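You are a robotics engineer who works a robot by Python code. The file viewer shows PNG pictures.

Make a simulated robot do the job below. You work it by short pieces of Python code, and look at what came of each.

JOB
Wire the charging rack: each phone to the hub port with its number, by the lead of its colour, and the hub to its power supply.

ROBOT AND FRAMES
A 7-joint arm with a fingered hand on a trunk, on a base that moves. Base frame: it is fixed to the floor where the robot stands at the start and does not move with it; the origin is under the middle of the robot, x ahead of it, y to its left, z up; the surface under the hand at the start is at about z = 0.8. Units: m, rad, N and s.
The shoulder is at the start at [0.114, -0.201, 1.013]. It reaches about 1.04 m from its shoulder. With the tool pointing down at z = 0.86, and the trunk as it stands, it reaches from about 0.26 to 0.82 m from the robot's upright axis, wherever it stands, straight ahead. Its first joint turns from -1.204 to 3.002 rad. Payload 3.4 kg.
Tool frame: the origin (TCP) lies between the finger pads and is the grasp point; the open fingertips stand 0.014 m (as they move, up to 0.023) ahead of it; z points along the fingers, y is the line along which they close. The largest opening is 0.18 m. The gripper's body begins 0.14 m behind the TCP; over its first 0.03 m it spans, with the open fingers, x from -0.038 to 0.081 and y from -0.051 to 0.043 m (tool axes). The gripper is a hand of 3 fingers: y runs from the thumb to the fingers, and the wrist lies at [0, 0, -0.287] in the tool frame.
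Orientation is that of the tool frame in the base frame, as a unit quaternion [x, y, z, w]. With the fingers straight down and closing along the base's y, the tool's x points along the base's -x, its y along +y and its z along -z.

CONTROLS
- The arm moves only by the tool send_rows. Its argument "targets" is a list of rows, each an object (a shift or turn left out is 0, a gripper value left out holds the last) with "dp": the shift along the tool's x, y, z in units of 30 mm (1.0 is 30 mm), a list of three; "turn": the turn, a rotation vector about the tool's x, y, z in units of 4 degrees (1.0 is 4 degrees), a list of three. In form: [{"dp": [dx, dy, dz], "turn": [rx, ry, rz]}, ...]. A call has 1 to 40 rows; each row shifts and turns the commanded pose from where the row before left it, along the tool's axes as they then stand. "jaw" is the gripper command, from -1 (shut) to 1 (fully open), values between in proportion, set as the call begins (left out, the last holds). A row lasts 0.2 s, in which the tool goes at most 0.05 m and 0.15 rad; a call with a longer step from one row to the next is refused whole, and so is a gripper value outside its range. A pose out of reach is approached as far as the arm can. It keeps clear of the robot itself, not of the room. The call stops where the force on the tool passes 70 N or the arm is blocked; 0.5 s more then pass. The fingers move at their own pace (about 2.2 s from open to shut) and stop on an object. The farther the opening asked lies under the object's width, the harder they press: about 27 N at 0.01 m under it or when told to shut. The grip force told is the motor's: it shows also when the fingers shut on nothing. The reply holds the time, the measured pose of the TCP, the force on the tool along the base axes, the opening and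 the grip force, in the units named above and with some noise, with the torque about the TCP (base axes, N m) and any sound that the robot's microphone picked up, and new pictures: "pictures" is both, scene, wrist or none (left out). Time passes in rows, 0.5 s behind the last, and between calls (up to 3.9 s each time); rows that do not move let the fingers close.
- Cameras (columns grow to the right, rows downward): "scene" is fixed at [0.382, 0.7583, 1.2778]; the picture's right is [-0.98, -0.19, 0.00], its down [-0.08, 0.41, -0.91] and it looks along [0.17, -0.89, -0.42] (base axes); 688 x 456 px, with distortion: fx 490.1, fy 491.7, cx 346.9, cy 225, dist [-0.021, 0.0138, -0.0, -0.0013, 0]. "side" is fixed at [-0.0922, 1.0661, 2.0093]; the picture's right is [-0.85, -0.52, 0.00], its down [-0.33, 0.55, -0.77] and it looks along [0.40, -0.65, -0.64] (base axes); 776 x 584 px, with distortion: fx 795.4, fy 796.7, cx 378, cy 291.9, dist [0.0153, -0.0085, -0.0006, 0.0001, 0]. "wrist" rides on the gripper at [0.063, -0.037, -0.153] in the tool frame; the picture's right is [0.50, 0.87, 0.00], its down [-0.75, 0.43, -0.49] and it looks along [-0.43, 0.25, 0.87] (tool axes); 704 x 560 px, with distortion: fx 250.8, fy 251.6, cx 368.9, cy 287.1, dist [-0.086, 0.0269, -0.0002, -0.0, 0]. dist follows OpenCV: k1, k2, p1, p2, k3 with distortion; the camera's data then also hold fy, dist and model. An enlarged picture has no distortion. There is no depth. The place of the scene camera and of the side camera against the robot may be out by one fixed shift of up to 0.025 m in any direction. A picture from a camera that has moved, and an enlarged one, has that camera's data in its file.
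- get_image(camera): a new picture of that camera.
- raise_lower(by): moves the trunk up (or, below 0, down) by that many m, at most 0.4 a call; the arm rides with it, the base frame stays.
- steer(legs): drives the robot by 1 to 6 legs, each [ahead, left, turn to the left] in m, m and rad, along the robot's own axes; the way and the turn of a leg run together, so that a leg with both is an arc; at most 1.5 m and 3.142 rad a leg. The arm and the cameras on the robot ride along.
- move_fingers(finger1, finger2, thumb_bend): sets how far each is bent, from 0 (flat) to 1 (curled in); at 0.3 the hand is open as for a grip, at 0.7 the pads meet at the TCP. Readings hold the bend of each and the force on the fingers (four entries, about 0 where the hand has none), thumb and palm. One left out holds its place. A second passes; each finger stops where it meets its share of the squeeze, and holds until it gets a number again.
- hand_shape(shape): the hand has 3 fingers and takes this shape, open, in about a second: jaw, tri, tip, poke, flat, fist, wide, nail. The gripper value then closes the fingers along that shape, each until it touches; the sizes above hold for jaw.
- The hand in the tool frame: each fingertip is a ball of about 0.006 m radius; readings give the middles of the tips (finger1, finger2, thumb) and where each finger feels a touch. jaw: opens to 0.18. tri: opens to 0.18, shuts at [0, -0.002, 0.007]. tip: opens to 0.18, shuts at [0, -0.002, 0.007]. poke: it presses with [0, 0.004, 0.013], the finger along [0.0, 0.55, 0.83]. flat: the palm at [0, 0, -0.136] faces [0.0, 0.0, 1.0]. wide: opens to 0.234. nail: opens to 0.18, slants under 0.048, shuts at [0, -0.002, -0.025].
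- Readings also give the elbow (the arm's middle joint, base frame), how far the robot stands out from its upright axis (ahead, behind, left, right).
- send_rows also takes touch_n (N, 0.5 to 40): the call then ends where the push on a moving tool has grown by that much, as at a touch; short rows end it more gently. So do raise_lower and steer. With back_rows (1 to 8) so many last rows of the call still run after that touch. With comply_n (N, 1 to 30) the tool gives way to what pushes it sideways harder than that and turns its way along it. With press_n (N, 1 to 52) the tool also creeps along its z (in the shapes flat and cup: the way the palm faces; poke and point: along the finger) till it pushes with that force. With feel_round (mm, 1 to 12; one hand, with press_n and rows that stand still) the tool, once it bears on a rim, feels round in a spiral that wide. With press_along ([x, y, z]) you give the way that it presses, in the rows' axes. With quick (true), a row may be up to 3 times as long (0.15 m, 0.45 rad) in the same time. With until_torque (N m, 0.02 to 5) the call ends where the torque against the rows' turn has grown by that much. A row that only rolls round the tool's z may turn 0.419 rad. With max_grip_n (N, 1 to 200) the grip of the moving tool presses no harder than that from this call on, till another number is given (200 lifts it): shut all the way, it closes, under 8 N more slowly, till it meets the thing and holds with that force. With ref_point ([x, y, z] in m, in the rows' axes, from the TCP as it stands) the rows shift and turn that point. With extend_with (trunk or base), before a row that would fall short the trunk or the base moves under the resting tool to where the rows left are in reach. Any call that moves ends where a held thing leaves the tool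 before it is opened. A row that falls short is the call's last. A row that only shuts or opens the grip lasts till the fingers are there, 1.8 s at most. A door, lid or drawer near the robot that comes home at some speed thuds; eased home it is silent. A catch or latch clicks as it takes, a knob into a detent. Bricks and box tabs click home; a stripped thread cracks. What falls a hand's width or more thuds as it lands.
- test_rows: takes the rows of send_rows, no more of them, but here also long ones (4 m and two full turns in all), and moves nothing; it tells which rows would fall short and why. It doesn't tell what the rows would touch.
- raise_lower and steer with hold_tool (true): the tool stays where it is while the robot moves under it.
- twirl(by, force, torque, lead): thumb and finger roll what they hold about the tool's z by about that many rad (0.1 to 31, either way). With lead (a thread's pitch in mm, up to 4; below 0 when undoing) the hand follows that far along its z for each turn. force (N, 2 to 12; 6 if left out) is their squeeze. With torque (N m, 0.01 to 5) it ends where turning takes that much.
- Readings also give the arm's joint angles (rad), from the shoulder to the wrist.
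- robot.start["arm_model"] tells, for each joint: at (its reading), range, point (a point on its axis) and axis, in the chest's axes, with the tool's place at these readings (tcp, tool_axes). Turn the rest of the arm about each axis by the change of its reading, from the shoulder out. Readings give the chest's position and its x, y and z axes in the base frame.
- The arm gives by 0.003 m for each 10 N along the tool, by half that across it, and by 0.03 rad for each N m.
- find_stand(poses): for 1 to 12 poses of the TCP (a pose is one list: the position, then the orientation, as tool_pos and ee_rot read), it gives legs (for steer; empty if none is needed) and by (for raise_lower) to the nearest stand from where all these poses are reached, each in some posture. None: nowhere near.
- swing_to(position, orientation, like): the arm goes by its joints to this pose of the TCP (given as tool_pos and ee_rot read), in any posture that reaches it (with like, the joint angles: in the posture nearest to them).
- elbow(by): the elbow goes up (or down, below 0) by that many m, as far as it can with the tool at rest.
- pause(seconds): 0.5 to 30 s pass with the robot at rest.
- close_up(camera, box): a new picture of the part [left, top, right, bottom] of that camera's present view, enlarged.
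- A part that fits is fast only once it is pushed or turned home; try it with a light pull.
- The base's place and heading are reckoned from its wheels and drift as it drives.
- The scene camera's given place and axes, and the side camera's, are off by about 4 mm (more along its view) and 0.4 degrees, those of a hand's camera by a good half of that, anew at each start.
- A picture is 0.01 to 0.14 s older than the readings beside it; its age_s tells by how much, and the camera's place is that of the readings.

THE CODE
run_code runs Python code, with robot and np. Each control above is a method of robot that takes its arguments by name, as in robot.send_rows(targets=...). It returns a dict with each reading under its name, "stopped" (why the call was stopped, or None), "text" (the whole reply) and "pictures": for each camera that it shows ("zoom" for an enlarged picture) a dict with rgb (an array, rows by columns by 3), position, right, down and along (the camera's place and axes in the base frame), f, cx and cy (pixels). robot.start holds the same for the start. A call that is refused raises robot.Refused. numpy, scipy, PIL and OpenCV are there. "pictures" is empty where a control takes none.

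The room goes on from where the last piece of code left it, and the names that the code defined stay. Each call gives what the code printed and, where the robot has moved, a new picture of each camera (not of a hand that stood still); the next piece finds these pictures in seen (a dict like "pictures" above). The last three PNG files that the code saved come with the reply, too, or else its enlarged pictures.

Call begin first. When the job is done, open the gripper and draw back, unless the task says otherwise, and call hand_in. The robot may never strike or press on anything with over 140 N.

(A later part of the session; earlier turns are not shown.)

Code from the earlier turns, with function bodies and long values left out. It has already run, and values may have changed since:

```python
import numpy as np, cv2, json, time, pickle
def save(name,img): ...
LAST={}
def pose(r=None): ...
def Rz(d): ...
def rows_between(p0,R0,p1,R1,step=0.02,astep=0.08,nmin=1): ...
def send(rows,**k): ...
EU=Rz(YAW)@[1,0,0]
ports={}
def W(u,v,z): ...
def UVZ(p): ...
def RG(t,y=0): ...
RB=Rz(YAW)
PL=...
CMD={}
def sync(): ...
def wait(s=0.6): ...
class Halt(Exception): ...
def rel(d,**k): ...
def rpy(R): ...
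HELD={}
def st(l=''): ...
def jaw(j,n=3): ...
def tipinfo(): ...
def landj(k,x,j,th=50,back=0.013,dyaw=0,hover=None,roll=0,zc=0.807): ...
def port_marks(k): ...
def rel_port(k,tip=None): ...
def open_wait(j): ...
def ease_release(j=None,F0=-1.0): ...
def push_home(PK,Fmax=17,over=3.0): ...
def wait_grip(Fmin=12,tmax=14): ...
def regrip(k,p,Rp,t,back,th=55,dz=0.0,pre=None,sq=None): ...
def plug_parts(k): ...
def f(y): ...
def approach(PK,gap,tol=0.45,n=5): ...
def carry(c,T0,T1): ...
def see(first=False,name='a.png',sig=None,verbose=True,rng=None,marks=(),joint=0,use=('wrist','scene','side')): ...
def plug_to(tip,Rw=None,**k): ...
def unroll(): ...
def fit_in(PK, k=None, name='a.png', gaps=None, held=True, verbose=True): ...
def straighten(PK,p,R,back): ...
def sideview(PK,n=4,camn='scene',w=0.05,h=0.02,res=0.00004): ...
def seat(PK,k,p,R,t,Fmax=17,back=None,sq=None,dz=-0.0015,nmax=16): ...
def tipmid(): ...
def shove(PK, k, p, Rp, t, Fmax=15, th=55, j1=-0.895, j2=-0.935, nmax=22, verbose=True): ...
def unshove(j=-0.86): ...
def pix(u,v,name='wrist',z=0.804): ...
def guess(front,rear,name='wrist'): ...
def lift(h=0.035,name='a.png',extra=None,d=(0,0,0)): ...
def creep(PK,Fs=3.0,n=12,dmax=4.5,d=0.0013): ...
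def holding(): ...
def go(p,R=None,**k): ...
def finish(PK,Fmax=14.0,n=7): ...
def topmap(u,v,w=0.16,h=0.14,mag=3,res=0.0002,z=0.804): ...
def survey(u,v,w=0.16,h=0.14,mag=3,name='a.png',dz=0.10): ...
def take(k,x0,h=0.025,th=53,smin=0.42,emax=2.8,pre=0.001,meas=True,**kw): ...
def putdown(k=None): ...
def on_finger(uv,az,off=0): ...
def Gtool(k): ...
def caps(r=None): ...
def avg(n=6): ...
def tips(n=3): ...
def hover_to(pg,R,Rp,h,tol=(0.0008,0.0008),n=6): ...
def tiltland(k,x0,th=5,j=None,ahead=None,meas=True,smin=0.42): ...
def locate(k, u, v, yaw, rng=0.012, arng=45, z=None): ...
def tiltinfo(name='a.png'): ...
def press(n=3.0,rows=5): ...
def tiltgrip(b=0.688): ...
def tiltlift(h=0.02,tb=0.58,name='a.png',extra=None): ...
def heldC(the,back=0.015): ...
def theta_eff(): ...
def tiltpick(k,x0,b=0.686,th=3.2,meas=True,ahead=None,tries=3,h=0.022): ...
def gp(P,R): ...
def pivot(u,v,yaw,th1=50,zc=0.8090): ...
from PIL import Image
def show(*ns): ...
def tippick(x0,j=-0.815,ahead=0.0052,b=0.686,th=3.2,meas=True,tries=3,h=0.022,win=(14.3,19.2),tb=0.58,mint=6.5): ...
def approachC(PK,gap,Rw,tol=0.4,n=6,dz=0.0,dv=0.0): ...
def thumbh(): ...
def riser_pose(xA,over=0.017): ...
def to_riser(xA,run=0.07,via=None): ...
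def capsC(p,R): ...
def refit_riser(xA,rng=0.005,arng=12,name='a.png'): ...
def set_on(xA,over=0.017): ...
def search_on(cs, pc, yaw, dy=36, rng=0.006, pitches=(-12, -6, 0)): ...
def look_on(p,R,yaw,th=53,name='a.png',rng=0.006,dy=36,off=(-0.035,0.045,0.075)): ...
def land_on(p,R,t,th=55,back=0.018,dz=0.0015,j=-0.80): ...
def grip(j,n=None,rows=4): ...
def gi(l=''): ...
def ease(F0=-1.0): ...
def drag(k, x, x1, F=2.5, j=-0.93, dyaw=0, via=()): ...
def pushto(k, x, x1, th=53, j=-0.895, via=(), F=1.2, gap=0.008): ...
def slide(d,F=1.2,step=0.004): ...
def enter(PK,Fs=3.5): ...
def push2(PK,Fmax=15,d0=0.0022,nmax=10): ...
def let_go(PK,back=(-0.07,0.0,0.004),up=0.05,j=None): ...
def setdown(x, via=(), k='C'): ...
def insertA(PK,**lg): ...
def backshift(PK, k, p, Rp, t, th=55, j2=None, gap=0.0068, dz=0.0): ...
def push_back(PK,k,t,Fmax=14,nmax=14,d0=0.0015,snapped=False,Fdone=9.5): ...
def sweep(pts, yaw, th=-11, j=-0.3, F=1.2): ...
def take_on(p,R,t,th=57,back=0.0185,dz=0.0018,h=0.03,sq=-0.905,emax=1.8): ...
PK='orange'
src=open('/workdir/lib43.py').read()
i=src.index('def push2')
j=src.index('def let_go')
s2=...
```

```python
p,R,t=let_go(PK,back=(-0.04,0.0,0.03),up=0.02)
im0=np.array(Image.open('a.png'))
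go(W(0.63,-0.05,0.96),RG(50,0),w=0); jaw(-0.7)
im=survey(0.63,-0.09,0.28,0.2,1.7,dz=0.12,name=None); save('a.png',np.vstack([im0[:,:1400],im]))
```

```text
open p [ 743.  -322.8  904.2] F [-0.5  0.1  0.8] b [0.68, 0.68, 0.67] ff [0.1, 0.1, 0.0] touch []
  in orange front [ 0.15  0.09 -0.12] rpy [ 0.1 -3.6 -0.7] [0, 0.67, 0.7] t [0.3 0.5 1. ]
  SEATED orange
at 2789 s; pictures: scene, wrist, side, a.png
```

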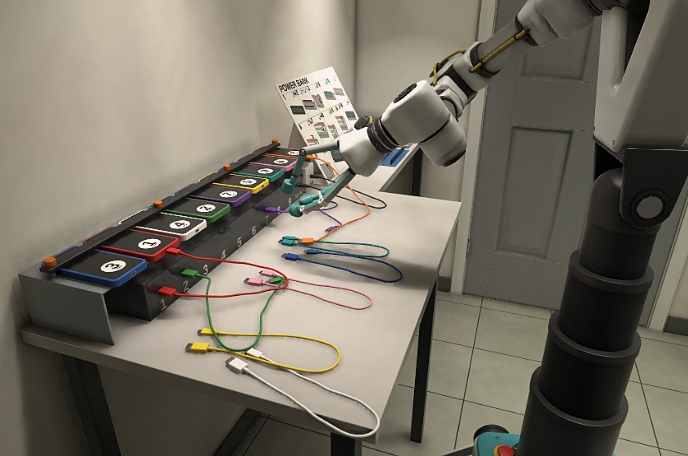

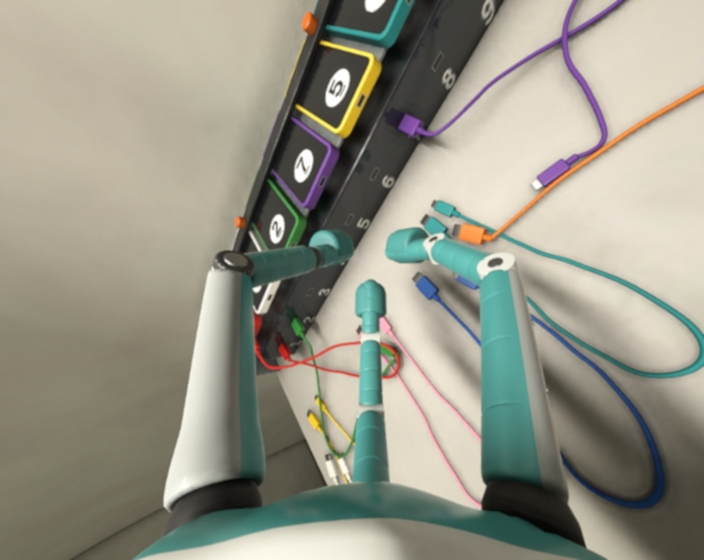

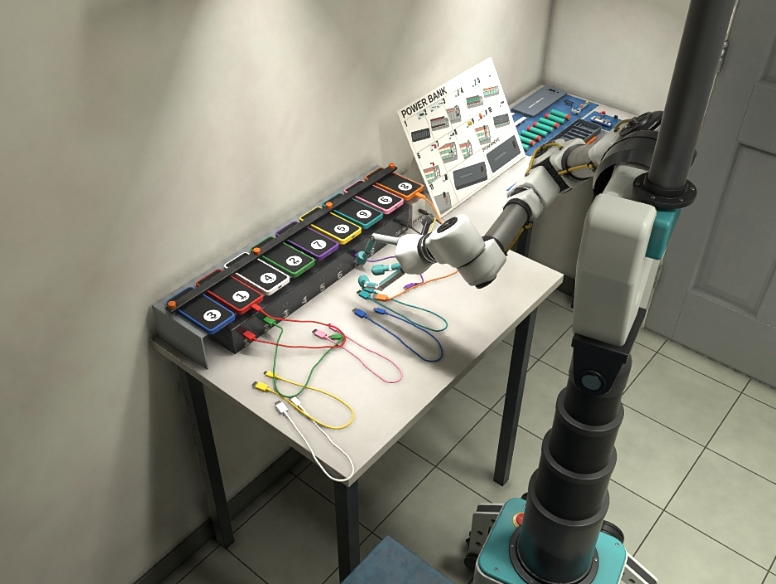

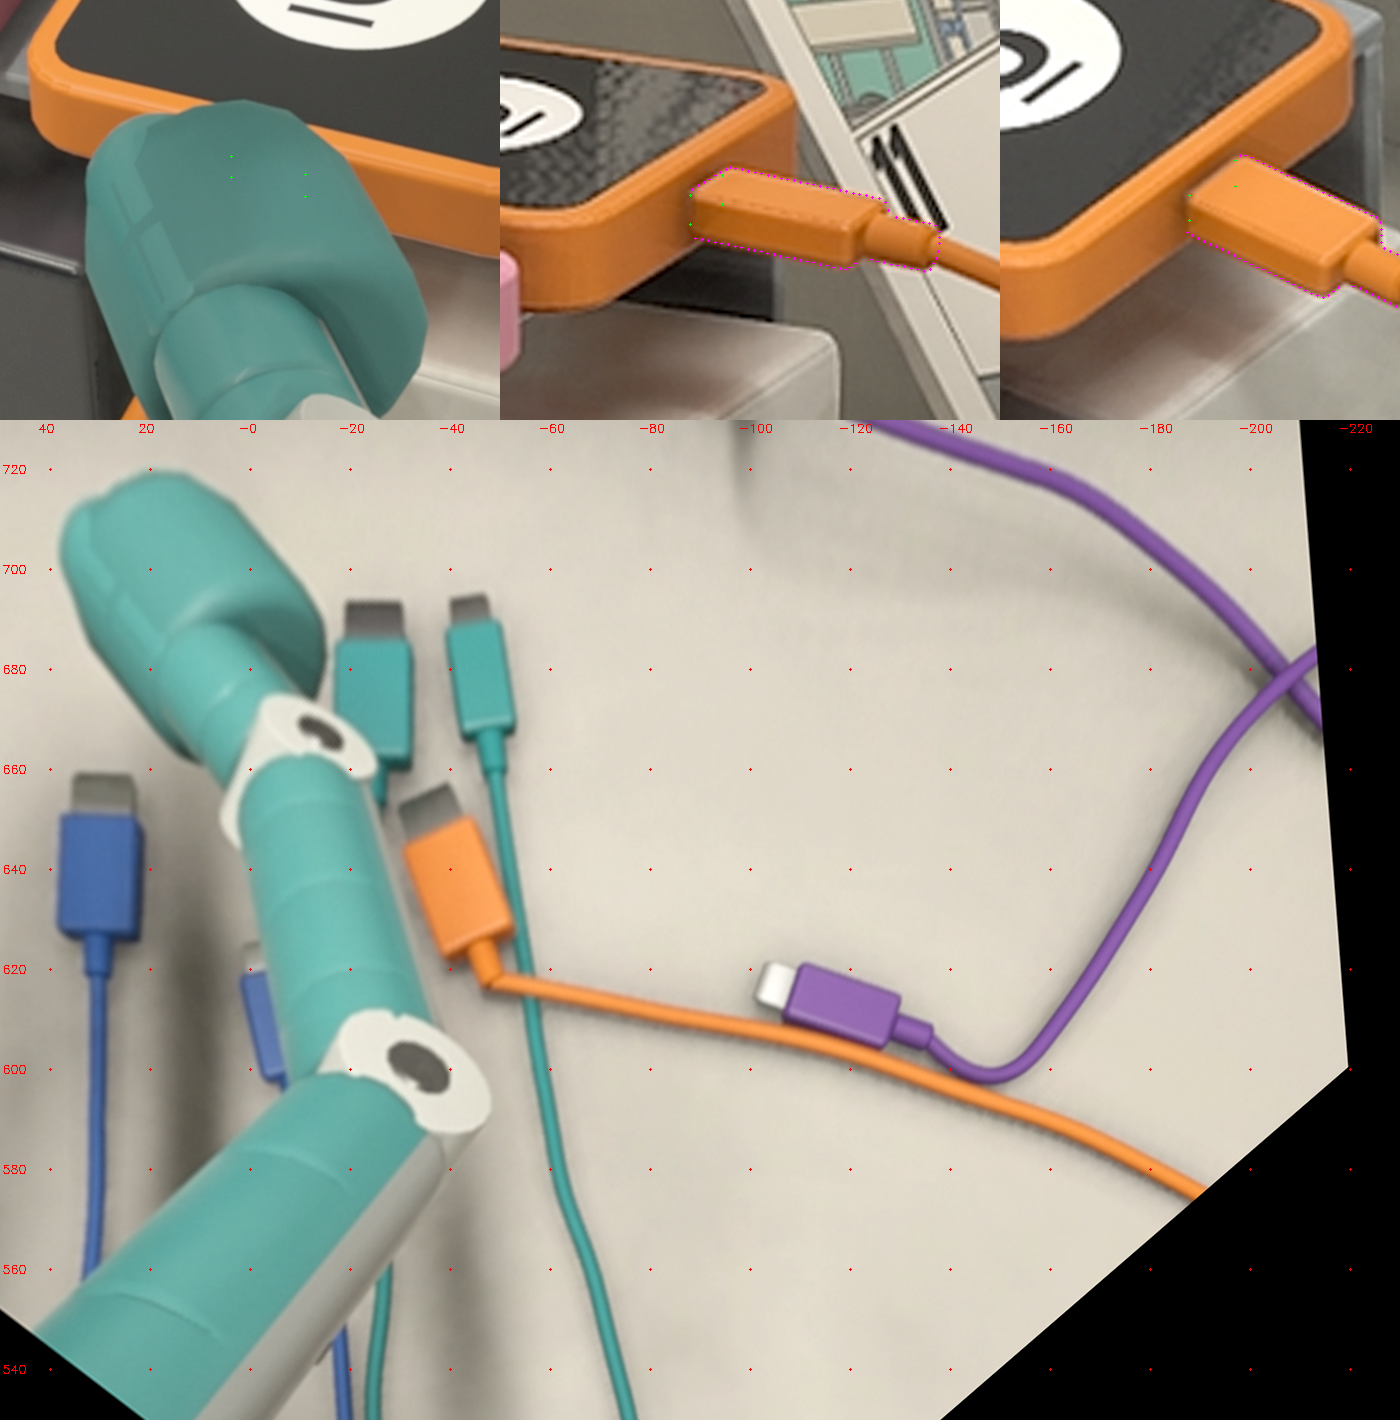

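```python
sweep([(0.628,-0.077),(0.59,-0.081),(0.535,-0.095)],0,F=2.0)
jaw(-0.7); survey(0.60,-0.07,0.24,0.22,1.9,dz=0.11);
```

```text
landed [-1.7  1.3 -0.2]
  touch p [591.2 -75.6 821. ] F [-0.1  0.5  1.3] b [0.56, 0.56, 0.56] ff [0.2, 0.0, 0.9] touch [None, None, [-0.7, -39.8, 13.8]]
  swept p [499.7 -94.  820.7] F [0.9 0.  3. ] b [0.56, 0.56, 0.56] ff [0.1, 0.0, 2.9] touch [None, None, [-1.4, -41.7, 14.2]]
at 2816 s; pictures: scene, wrist, side, a.png
```

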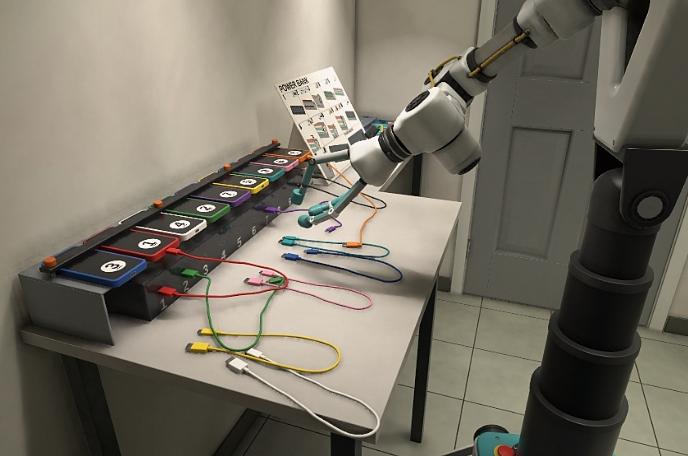

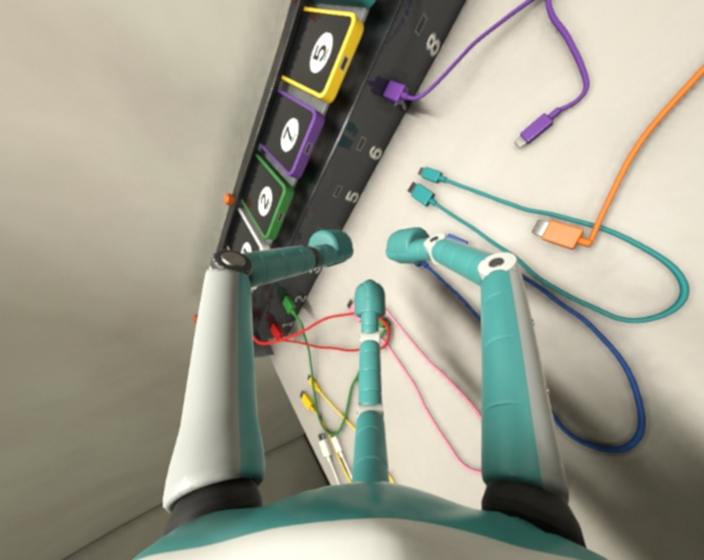

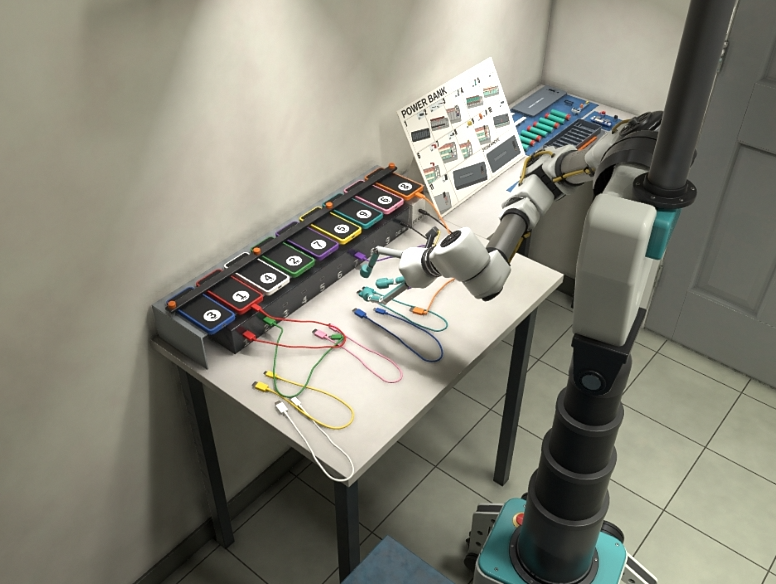

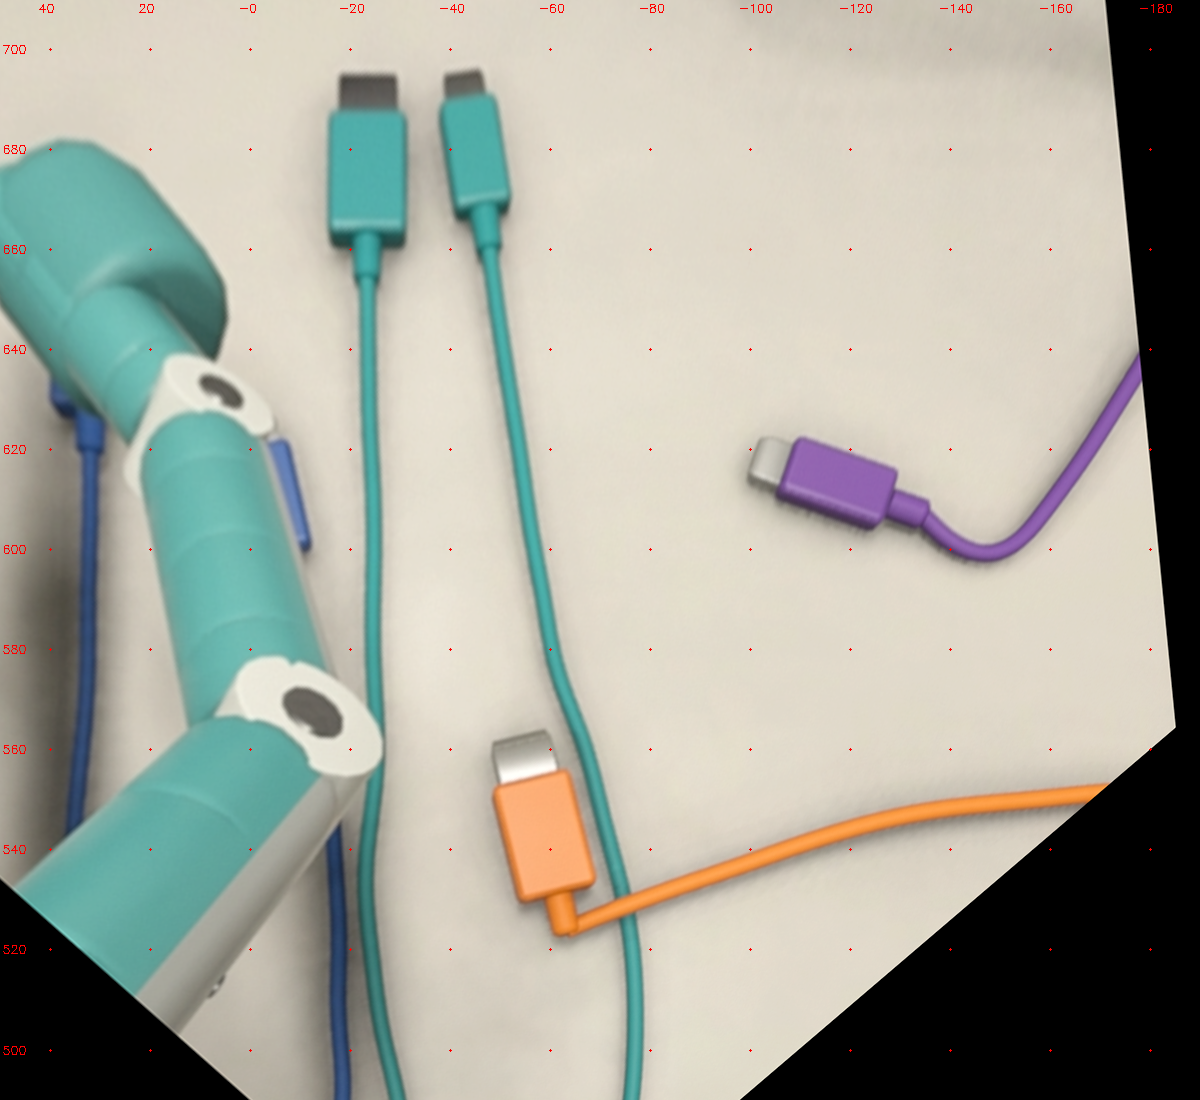

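```python
sweep([(0.630,-0.038),(0.636,-0.082),(0.585,-0.085),(0.562,-0.106)],0,F=2.0)
jaw(-0.7); survey(0.60,-0.07,0.24,0.22,1.9,dz=0.11);
```

```text
landed [-1.1  0.5 -0.7]
  touch p [592.9 -38.5 821.9] F [-0.1  0.   1. ] b [0.56, 0.56, 0.56] ff [0.1, 0.1, 0.6] touch [None, None, [0.8, -40.0, 14.7]]
  swept p [ 525.7 -103.5  822.1] F [1.1 0.8 2.7] b [0.56, 0.56, 0.56] ff [0.0, 0.0, 2.7] touch [None, None, [1.6, -40.9, 13.6]]
at 2845 s; pictures: scene, wrist, side, a.png
```

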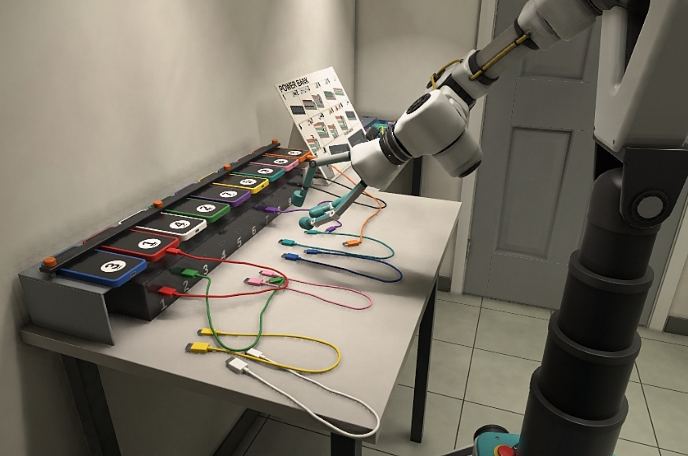

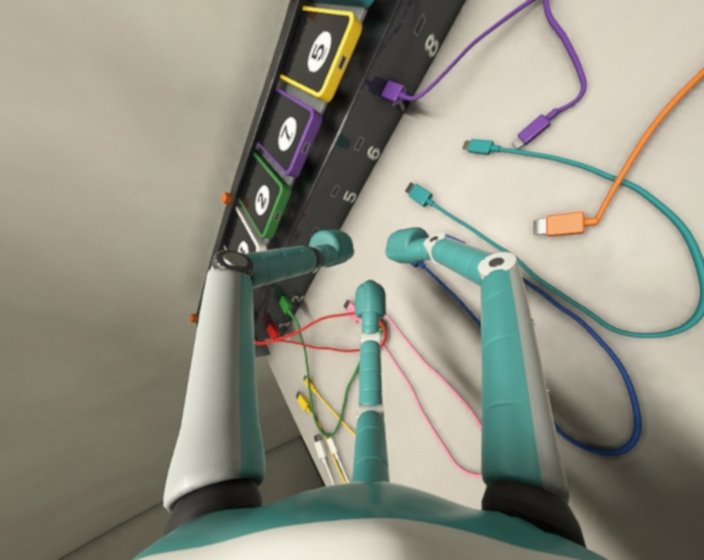

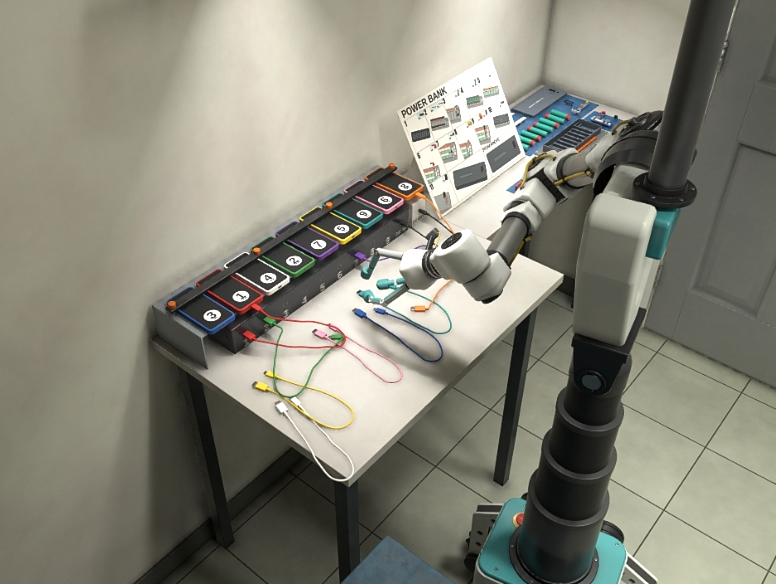

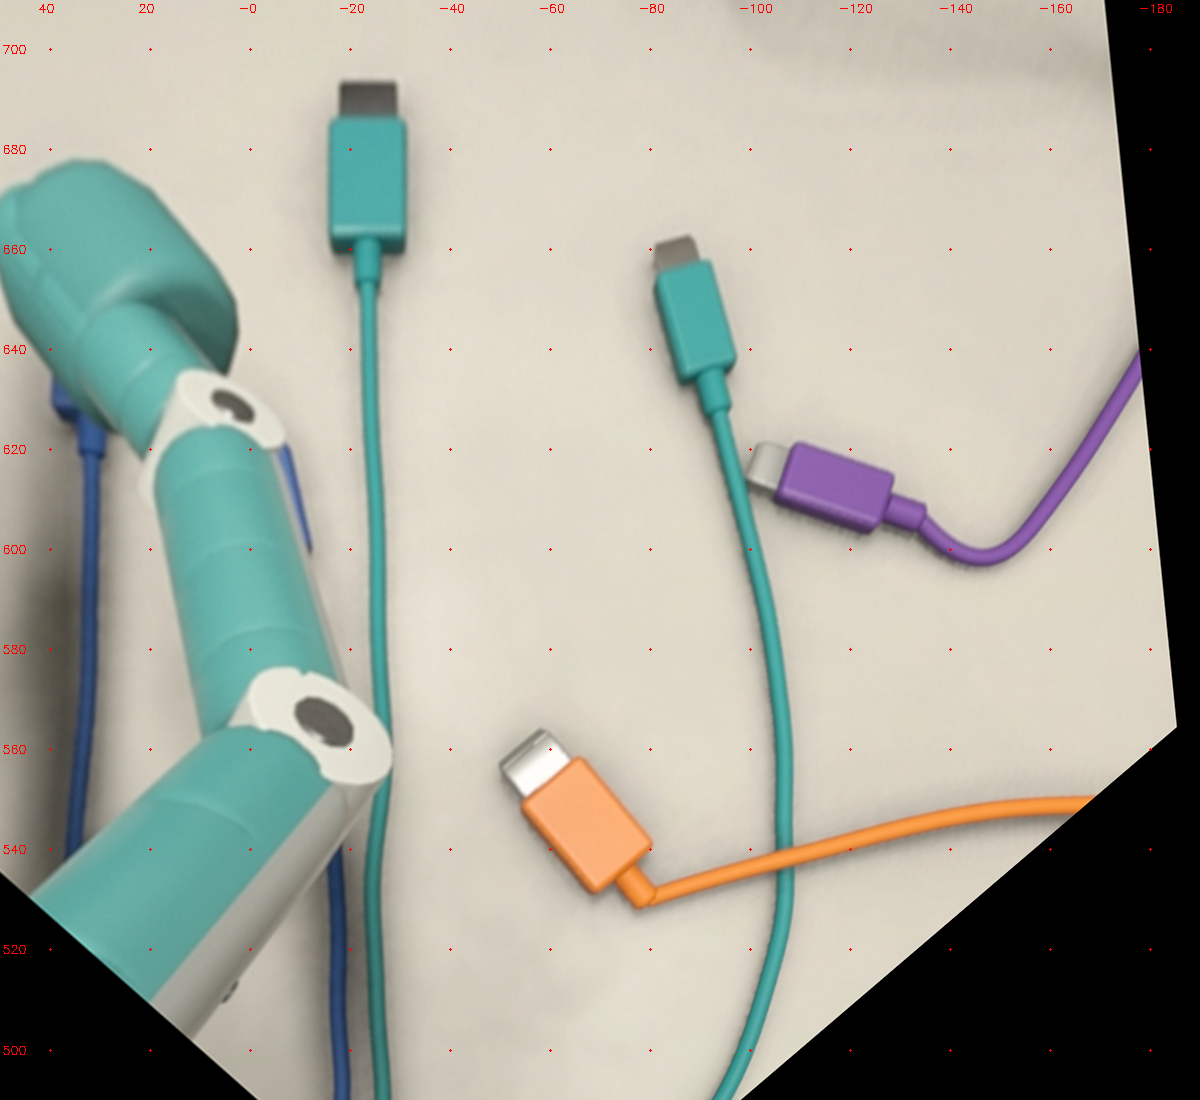

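```python
xa,s=locate('A',0.553,-0.061,38,0.005,9)
take('A',xa,back=0.0172,emax=2.2); gi(); print(theta_eff())
```

```text
locate A [553.7 -59.3  40.4] 0.62
fit A [551.9 -61.2  39.8] 0.63
  landed [1.  1.1 1. ] x [ 14.4 -14. ] h [8.  7.8]
  touch p [537.8 -71.5 818. ] F [0.4 0.1 2.6] b [0.66, 0.66, 0.66] ff [1.6, 1.2, 0.1] touch [[11.8, 9.6, 11.5], [-10.8, 9.4, 12.4], None]
!! stopped in row 4: the held thing left the tool; the commanded pose is now the measured one
  sq x [ 13.1 -12.7] h [7.9 6.9] p [538.6 -72.3 816.4] F [-0.2 -0.5  1.3] b [0.66, 0.66, 0.67] ff [2.1, 2.4, 0.0] touch [[9.5, 7.2, 9.6], [-8.8, 7.6, 10.1], None]
  lifted p [538.4 -72.4 843.2] F [-0.  -0.5 -0. ] b [0.67, 0.67, 0.67] ff [6.2, 6.2, 0.0] touch [[8.0, 5.6, 7.1], [-7.7, 6.8, 6.2], None]
  t [-0.3  0.7  0.4] 3 tip [561.43 -52.35 827.59] rpy [ 1.5  1.9 39.7] slip [ 1.5 -0.1 -2.8] [0.53, 0.64, 0.62]
  grip in plug frame [-19.3   0.1   5.5]
 tips [[12.2, 6.6, 7.2], [-11.9, 6.6, 6.9], [-0.4, -12.2, 6.7]] ff [7.9, 7.8, 0.1] w 0.0131 gf 0.1 F [-0.5 -0.  -0.2] touch [[7.9, 6.2, 6.4], [-8.0, 6.7, 7.5], None]
54.682943852173295
at 2869 s; pictures: scene, wrist, side, a.png
```

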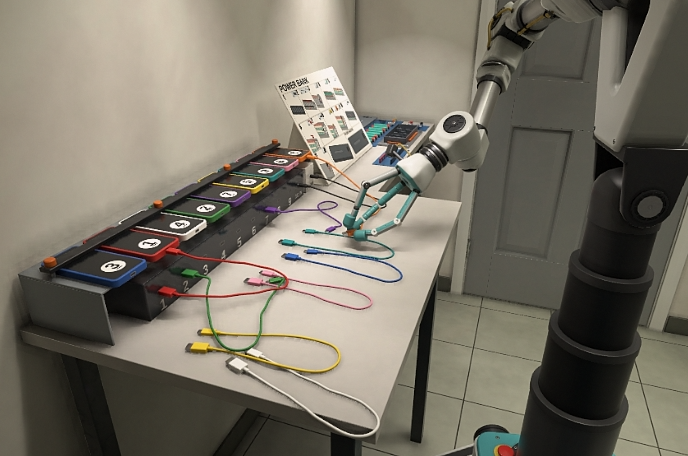

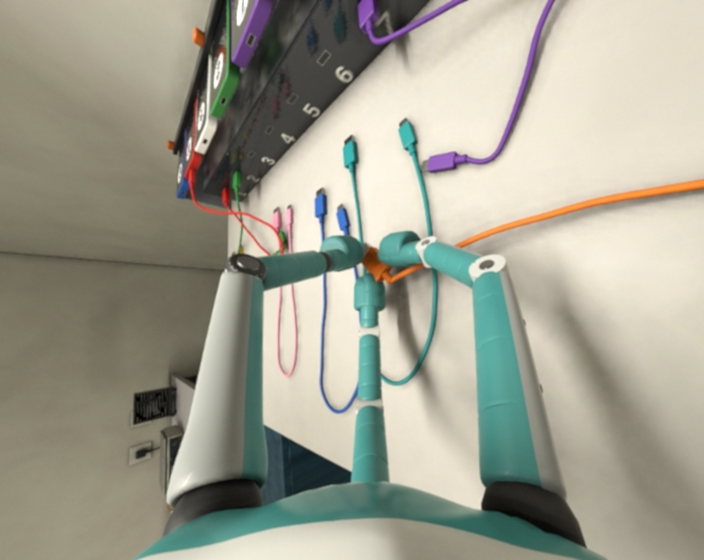

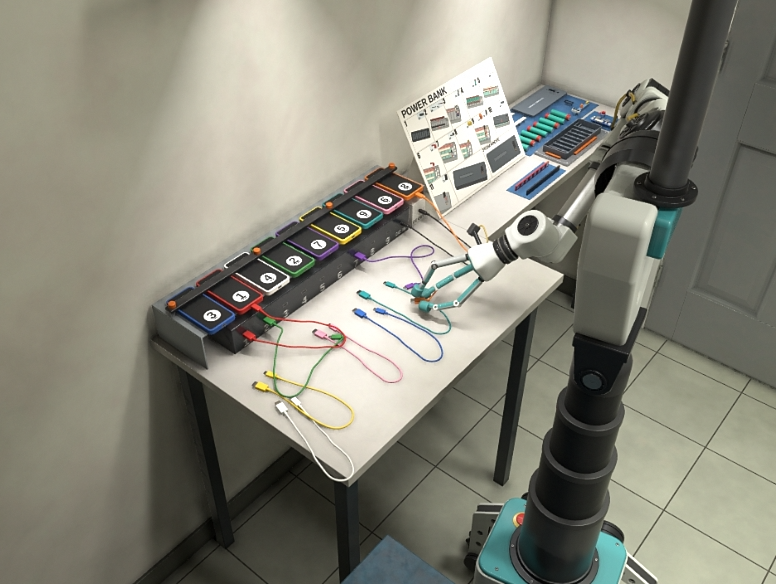

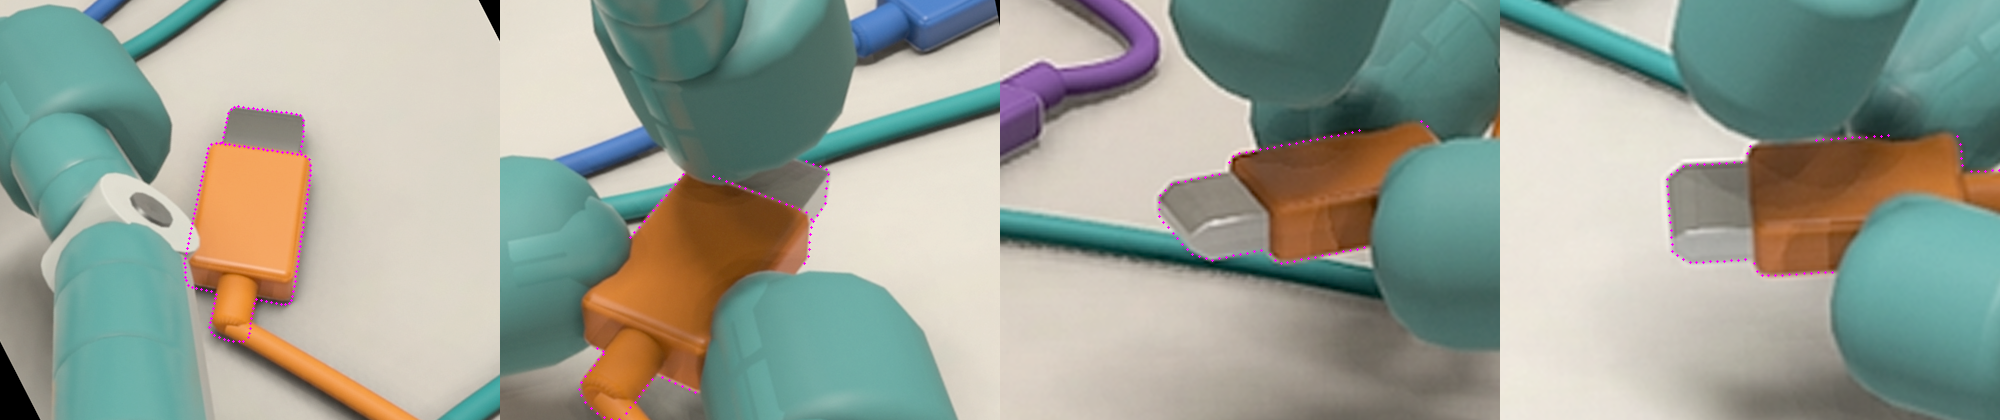

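```python
src='''
def insert(PK,first=True,**lg):
    k=HELD['k']
    if first:
        plug_to(ports[PK]-0.04*EU,step=0.008); see(True,marks=[port_marks(PK)],rng=0.003,name=None); wait_grip(11 if k=='A' else 9.5,10)
    p,R,t=enter(PK); e=rel_port(PK,p); a=rpy(R)
    if e[0]<-PL[k]['sl']+1.1 or max(abs(a[1]),abs(a[2]))>5.5: raise Halt('not entered well')
    return home(PK,**lg)
def home(PK,**lg):
    k=HELD['k']; sn=push2(PK,Fmax=15 if k=='A' else 14); p,R,t,img=fit_in(PK); g=rel_port(PK,p)[0]
    if g<-0.3:
        if g<-PL[k]['sl']+3.3: raise Halt('too shallow to let go')
        if not sn and g<-1.5: p=p-0.0012*R[:,0]
        backshift(PK,k,p,R,t); sn=push_back(PK,k,t,snapped=sn or g>-1.5); lg['j']=-0.80
    return let_go(PK,**lg)
'''
open('/workdir/lib44.py','a').write(src); exec(src)
PK='H8'
plug_to(W(0.57,-0.11,0.88),RB@Rz(20),step=0.01,w=0); plug_to(W(0.68,-0.155,0.87),step=0.01,w=0)
insert(PK,back=(-0.04,0.015,0.03),up=0.02);
```

```text
t [1.7 1.  0.8] 4 tip [ 718.34 -151.86  839.47] rpy [-0.4  0.6 -0.2] slip [-1.7  1.8  0.5] [0.51, 0.56, 0.63]
  grip [12.2, 12.2] after 0 s
  t [0.6 0.9 0.7] 4 tip [ 745.46 -153.19  838.44] rpy [0.1 0.2 0.3] slip [ 0.4 -0.9  0.7] [0.56, 0.55, 0.53]
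  approach [-3.04  1.07  1.11] tries 3
  t [-0.8  0.6 -0. ] 4 tip [ 754.73 -152.54  839.93] rpy [ 0.  -0.7 -0.7] slip [ 0.9 -0.5  0.1] [0.47, 0.57, 0.52]
  before [-3.54  0.26  0.63]
  approach [-4.1   0.2   0.38] tries 1
  creep [(-3.6, -0.3, 0.7, 0.1), (-0.9, 0.3, 0.9, -0.2), (-0.4, 1.4, 0.6, -1.5), (-0.2, 1.5, 0.3, -2.0), (0.4, -0.5, -0.4, -1.9), (1.9, -0.9, -0.6, -4.5)]
  crept p [ 730.6 -154.2  852.4] F [-4.5  0.7  0.2] b [0.67, 0.67, 0.67] ff [17.0, 17.5, 0.0] touch [[7.5, 6.8, 7.1], [-8.0, 6.4, 7.2], None]
  in H8 front [-6.27 -0.25 -0.33] rpy [ 0.7 -1.   0.1] [0.57, 0.62, 0.6] t [0.3 0.6 2.3]
!! heard: snap
  push [(-4.8, -5.4, 0.0), (-5.0, -7.3, 0.0), (-2.3, -10.4, 0.0), (0.7, -8.1, 0.0), (1.7, -10.0, 0.9), (1.5, -11.8, 2.8)] SNAP
  end p [ 738.2 -153.   853.7] F [-12.   -0.8   0.1] b [0.67, 0.67, 0.68] ff [17.4, 17.5, 4.8] touch [[8.5, 6.3, 6.7], [-7.4, 5.5, 6.4], [-0.1, -12.2, 13.1]]
  in H8 front [0.13 0.03 0.04] rpy [0.5 2.1 0.1] [0.55, 0.64, 0.63] t [-0.7  1.5  0.5]
  open p [ 733.4 -154.5  851.7] F [-6.9  0.2 -2.2] b [0.66, 0.66, 0.65] ff [0.5, 0.6, 6.6] touch [[8.3, 9.5, 7.0], [-7.8, 10.0, 7.4], [0.4, -19.4, 15.3]]
  in H8 front [-1.38 -0.25 -0.42] rpy [ 0.1 -4.3 -0.2] [0.7, 0.68, 0.7] t [0.1 0.6 0.5]
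at 2912 s; pictures: scene, wrist, side, a.png
```

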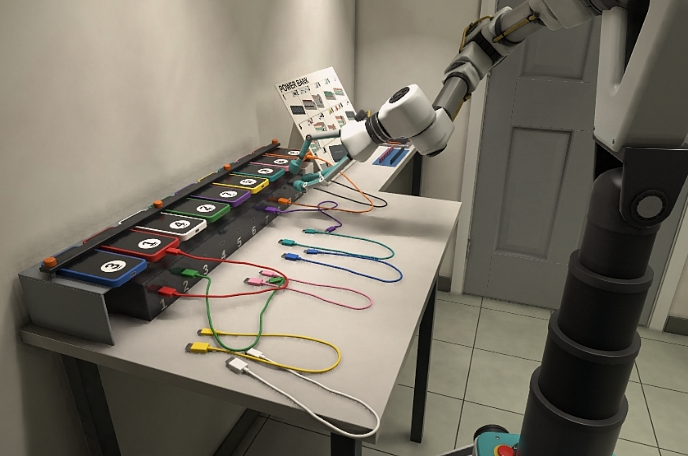

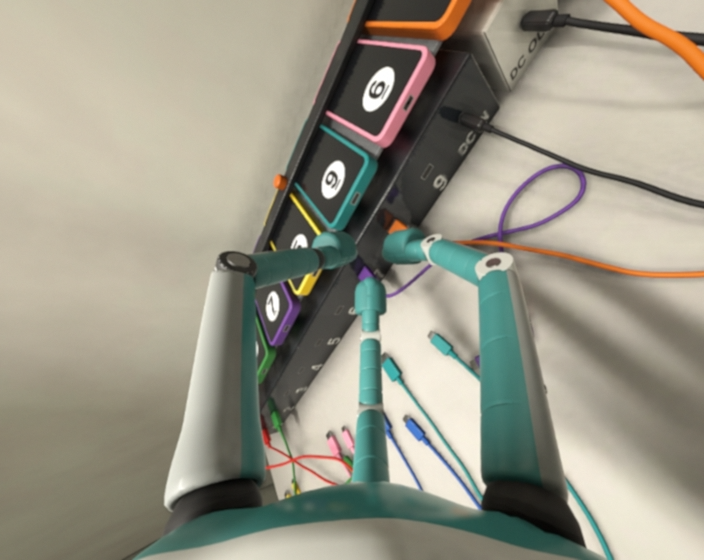

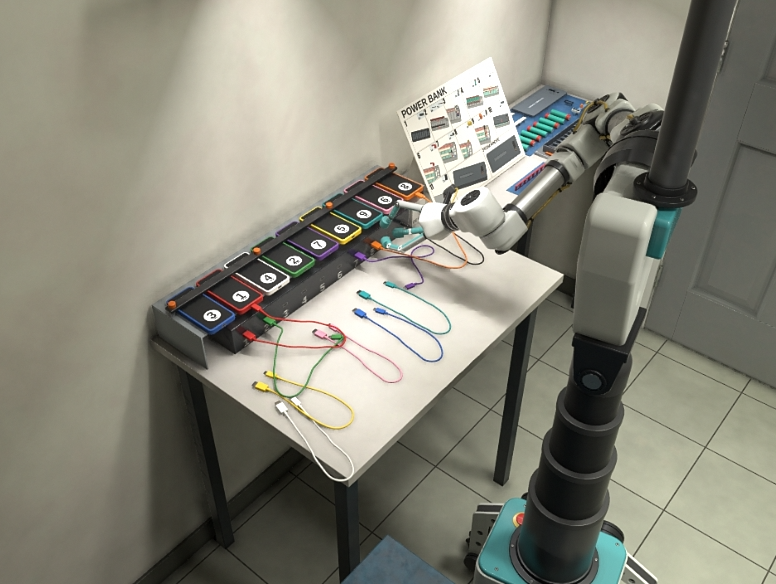

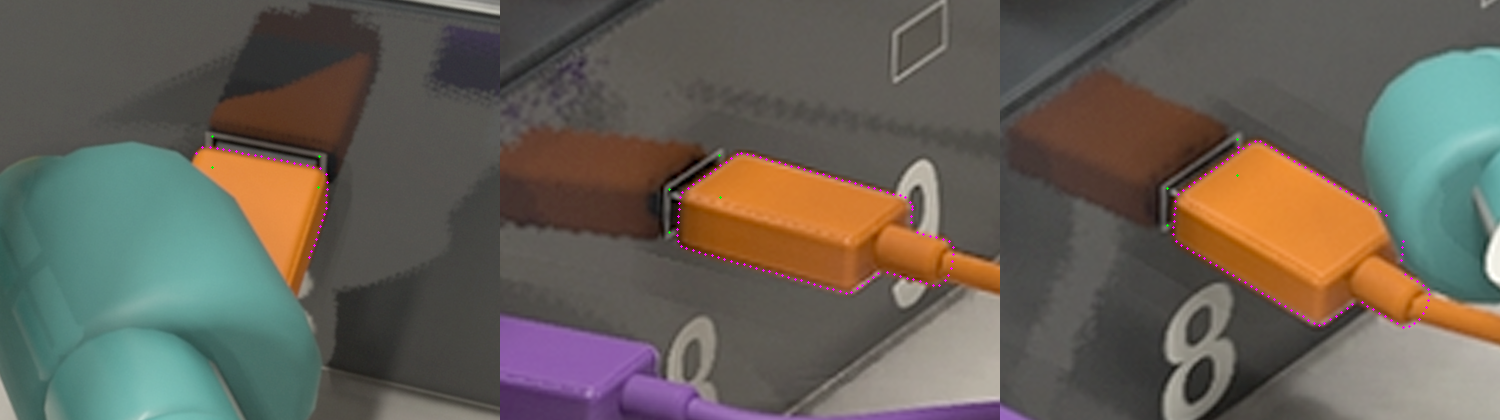

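```python
src='''
def backpush(PK,k,p,Rp,t,th=55,gap=0.0085,snapped=True,**lg):
    j2={'A':-0.895,'C':-0.92}[k]; L=PL[k]['L']/1000; R=RG(th,0); G=np.array([0,0.0051,0.007]); HELD.clear(); jaw(-0.85)
    Gw=p-(L+gap)*Rp[:,0]; Gw[2]=0.5*(Gw[2]+ports[PK][2]); pg=Gw-t-R@G
    go(pg+W(-0.004,0,0.014),R,step=0.006,touch_n=4); go(pg,R,step=0.003,touch_n=3)
    for i in range(4):
        e=UVZ(pose()[0]-pg)*1000
        if max(abs(e[1]),abs(e[2]))<0.8 and e[0]<1.5: break
        go(pg+0.0007*EU*(i%2*2-1),R,step=0.002)
    print('  astride',np.round(e,1)); jaw(j2,3); wait(0.5); st('  narrowed '+tipinfo())
    push_back(PK,k,t,snapped=snapped); lg['j']=-0.80
    return let_go(PK,**lg)
def ease_grip():
    F=-UVZ(LAST['mean force'])[0]; th=LAST['finger forces'][4] if (LAST.get('grasp_force') or 0)<1 else 0
    d=max(0,F-th-2.5)*0.00045
    if d>0.0005: rel(-d*EU,step=0.0015,lrn=False,w=0.5,soft=True)
def backshift(PK,k,p,Rp,t,th=55,j2=None,gap=0.0072,dz=0.0):
    # from a side grip on a half-seated plug to just behind its back face
    j2=j2 or {'A':-0.895,'C':-0.92}[k]; ease_grip(); ok=open_wait({'A':-0.775,'C':-0.80}[k]); st('  opened'); sync(); HELD.clear()
    if min(LAST['finger forces'][:2])>1.5: raise Halt('still holding')
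    L=PL[k]['L']/1000; R=RG(th,0); G=np.array([0,0.0051,0.007]); Gw=p-(L+gap)*Rp[:,0]; Gw[2]=0.5*(Gw[2]+ports[PK][2])+dz; pg=Gw-t-R@G
    if k=='A': send(rows_between(CMD['p'],CMD['R'],CMD['p']-0.003*EU,CMD['R'],0.001,0.05),jaw=-0.735); CMD['p']=CMD['p']-0.003*EU
    go(pg,R,step=0.003,astep=0.03)
    for i in range(4):
        e=UVZ(pose()[0]-pg)*1000
        if max(abs(e[1]),abs(e[2]))<0.7 and e[0]<1: break
        go(pg+0.0007*EU*(i%2*2-1),R,step=0.002)
    print('  astride',np.round(e,1)); jaw(j2,3); wait(0.5); st('  narrowed '+tipinfo())
def home(PK,**lg):
    k=HELD['k']; sn=push2(PK,Fmax=15 if k=='A' else 14); p,R,t,img=fit_in(PK); g=rel_port(PK,p)[0]
    if g<-PL[k]['sl']+3.3: raise Halt('too shallow to let go')
    if not sn and g<-1.5: p=p-0.0012*R[:,0]
    if g>-1.5: R=RB; p=ports[PK]+min(g,0)/1000*EU
    backshift(PK,k,p,R,t); sn=push_back(PK,k,t,snapped=sn or g>-1.5); lg['j']=-0.80
    return let_go(PK,**lg)
'''
open('/workdir/lib45.py','w').write(src); exec(src)
p,R,t,img=fit_in(PK,'A',held=False,name=None)
backpush(PK,'A',p,R,t,back=(-0.04,0.015,0.03),up=0.02);
```

```text
in H8 front [-1.4  -0.25 -0.41] rpy [ 0.  -4.3 -0.2] [0.69, 0.68, 0.7] t [0.1 0.6 0.5]
  astride [ 1.2  0.6 -0.3]
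  narrowed x [ 9.5 -9.9] h [37.  37.1] p [ 722.7 -153.   845.4] F [-0.2  0.2 -0.1] b [0.68, 0.68, 0.67] ff [0.1, 0.1, 0.0] touch []
  push (u,v,z,F,x) [(-31.5, -0.4, -1.8, -1.4, 9.6), (-32.1, 0.2, -1.9, -2.7, 9.8), (-32.1, -0.1, -2.1, -5.0, 9.8), (-29.9, 0.9, -2.0, -6.5, 10.2), (-28.8, 0.5, -0.2, -7.8, 10.0), (-29.6, -1.0, 0.1, -8.9, 10.1), (-28.3, 1.3, -2.1, -10.3, 10.2)] SNAP
  end p [ 727.  -152.9  845.7] F [-10.3  -1.8  -0.3] b [0.68, 0.68, 0.67] ff [9.0, 2.4, 0.1] touch [[9.1, 4.8, 9.7], [-7.0, 4.8, 9.7], None]
  open p [ 723.6 -154.7  846.5] F [-0.1  0.   0. ] b [0.66, 0.66, 0.66] ff [0.0, 0.1, 0.1] touch []
  in H8 front [0.42 0.08 0.03] rpy [-1.3  1.3 -0. ] [0.69, 0.68, 0.71] t [0.9 1.9 0.1]
  SEATED H8
at 2941 s; pictures: scene, wrist, side, a.png
```

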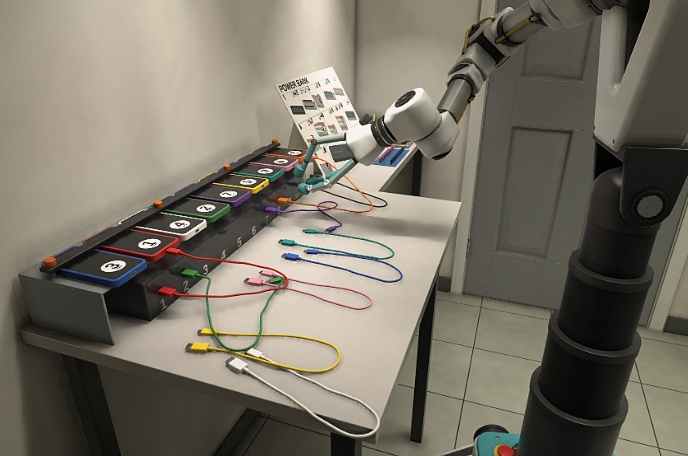

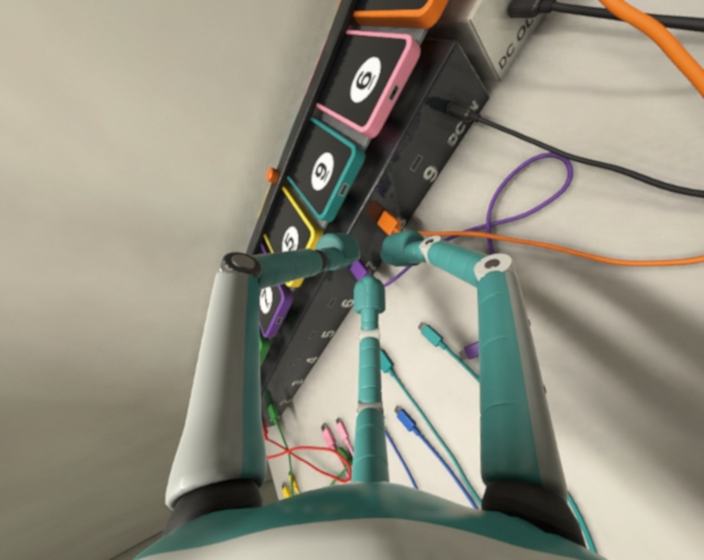

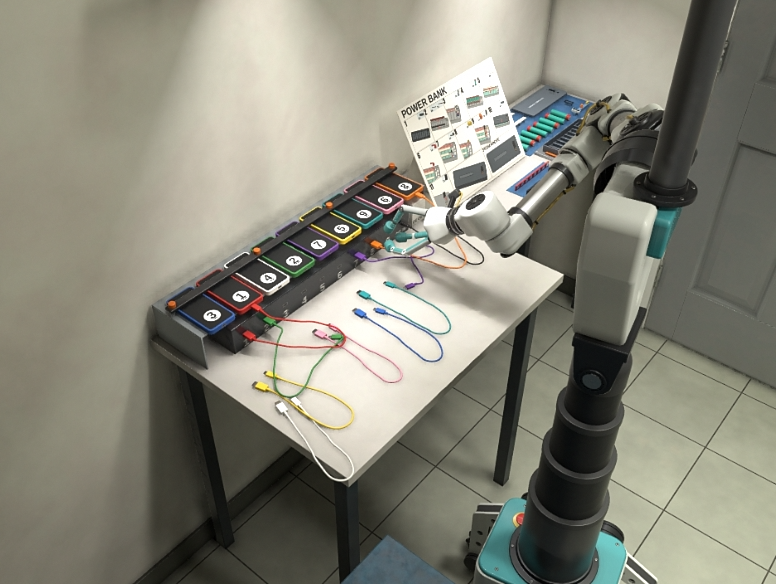

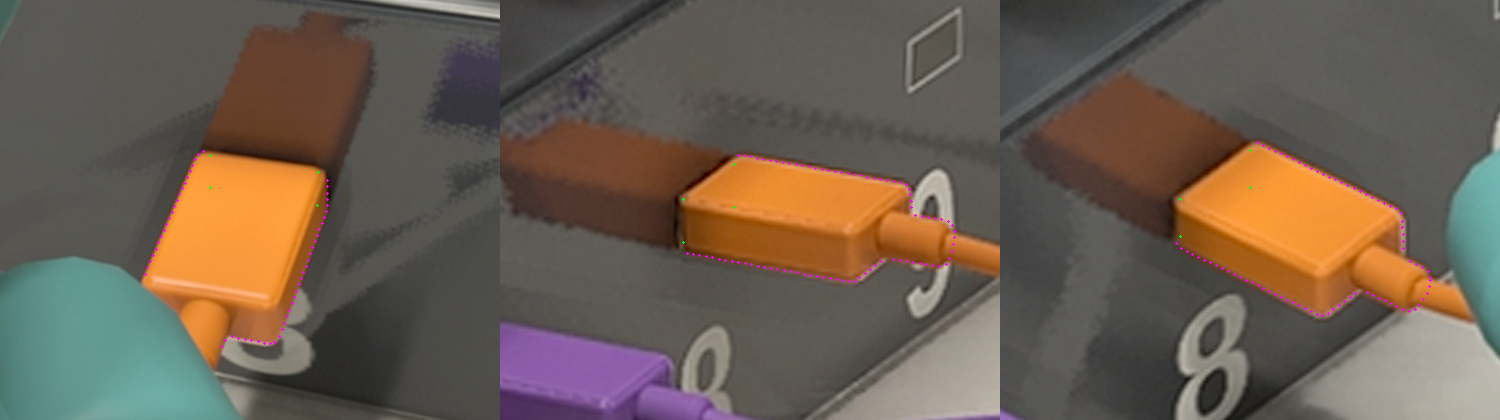

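```python
go(W(0.64,-0.06,0.93),RG(30,10),w=0)
xA=np.array([0.685,-0.0235,0.]); 
tippick([0.657,-0.086,15])
to_riser(xA,run=0.02); xA2,s=refit_riser(xA,0.003,6)
```

```text
fit C [661.3 -88.2   8.9] 0.48
  refit [ 0.2 -1.9 -0.3] 0.42
  landed [0.1 1.5 1.7] x [ 12.8 -13.6] h [10.5 10.1]
  touch p [649.6 -90.4 817.6] F [0.  0.3 0.3] b [0.66, 0.66, 0.66] ff [0.1, 0.0, 0.0] touch []
  pressed x [ 13.1 -12.9] h [7.  8.7] p [650.7 -91.7 814.8] F [0.9 0.2 3.4] b [0.66, 0.66, 0.66] ff [0.8, 0.4, 2.2] touch [[10.9, 10.0, 14.8], None, [-0.2, -12.3, 11.1]]
  tilt [ 1.  10.8  6.6] [0.41, 0.37, 0.31] tips in plug frame [[-16.2, -13.7, 2.4], [-17.8, 11.7, 2.5], [4.0, 0.1, 7.6]]
  closed x [11.  -8.9] h [8.2 8.6] p [650.5 -91.3 814.6] F [-0.   0.4  2.6] b [0.67, 0.68, 0.66] ff [4.9, 5.1, 2.5] touch [[7.4, 5.9, 8.4], [-4.5, 6.6, 6.0], [0.2, -12.1, 10.0]]
  closed x [11.  -8.9] h [8.2 8.6] p [650.6 -91.4 814.6] F [0.7 0.3 2.6] b [0.67, 0.68, 0.66] ff [5.0, 5.1, 2.5] touch [[6.4, 6.5, 7.8], [-4.7, 6.3, 6.0], [-0.1, -12.1, 9.9]]
  up x [ 10.1 -10.8] h [13.4 13.2] p [649.9 -91.8 819.8] F [-0.1 -0.   0.4] b [0.68, 0.68, 0.66] ff [3.5, 3.6, 0.4] touch [[4.7, 4.5, 6.9], [-6.5, 4.9, 6.4], [-0.1, -10.8, 12.2]]
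  up x [  8.7 -12.5] h [29.5 28.8] p [649.8 -90.9 836.2] F [-0.1 -0.1 -0.1] b [0.68, 0.68, 0.57] ff [4.1, 4.2, 0.1] touch [[5.6, 3.6, 7.5], [-6.9, 2.3, 6.7], None]
  t [ 1.4 -0.1  0.8] 1 tip [669.77 -90.94 823.67] rpy [-1.3  7.6 -4.1] slip [ 1.6 -3.1  0.5] [0.38, 0.52, 0.42]
  grip [-16.5  -0.2   2.9]
  over x [  8.7 -12.5] h [22.9 22.5] p [664.8 -26.6 830.2] F [-0.  0.  0.] b [0.68, 0.68, 0.57] ff [4.1, 4.2, 0.1] touch [[5.3, 4.3, 6.6], [-6.8, 2.3, 6.9], None]
  t [ 0.6  1.2 -0.2] 2 tip [685.34 -24.06 820.52] rpy [-0.4  0.   0.2] slip [-0.4 -0.2  1.1] [0.34, 0.58, 0.53]
  theta 11.0
  riser [680.9 -22.7   3.1] 0.43
at 2976 s; pictures: scene, wrist, side, a.png
```

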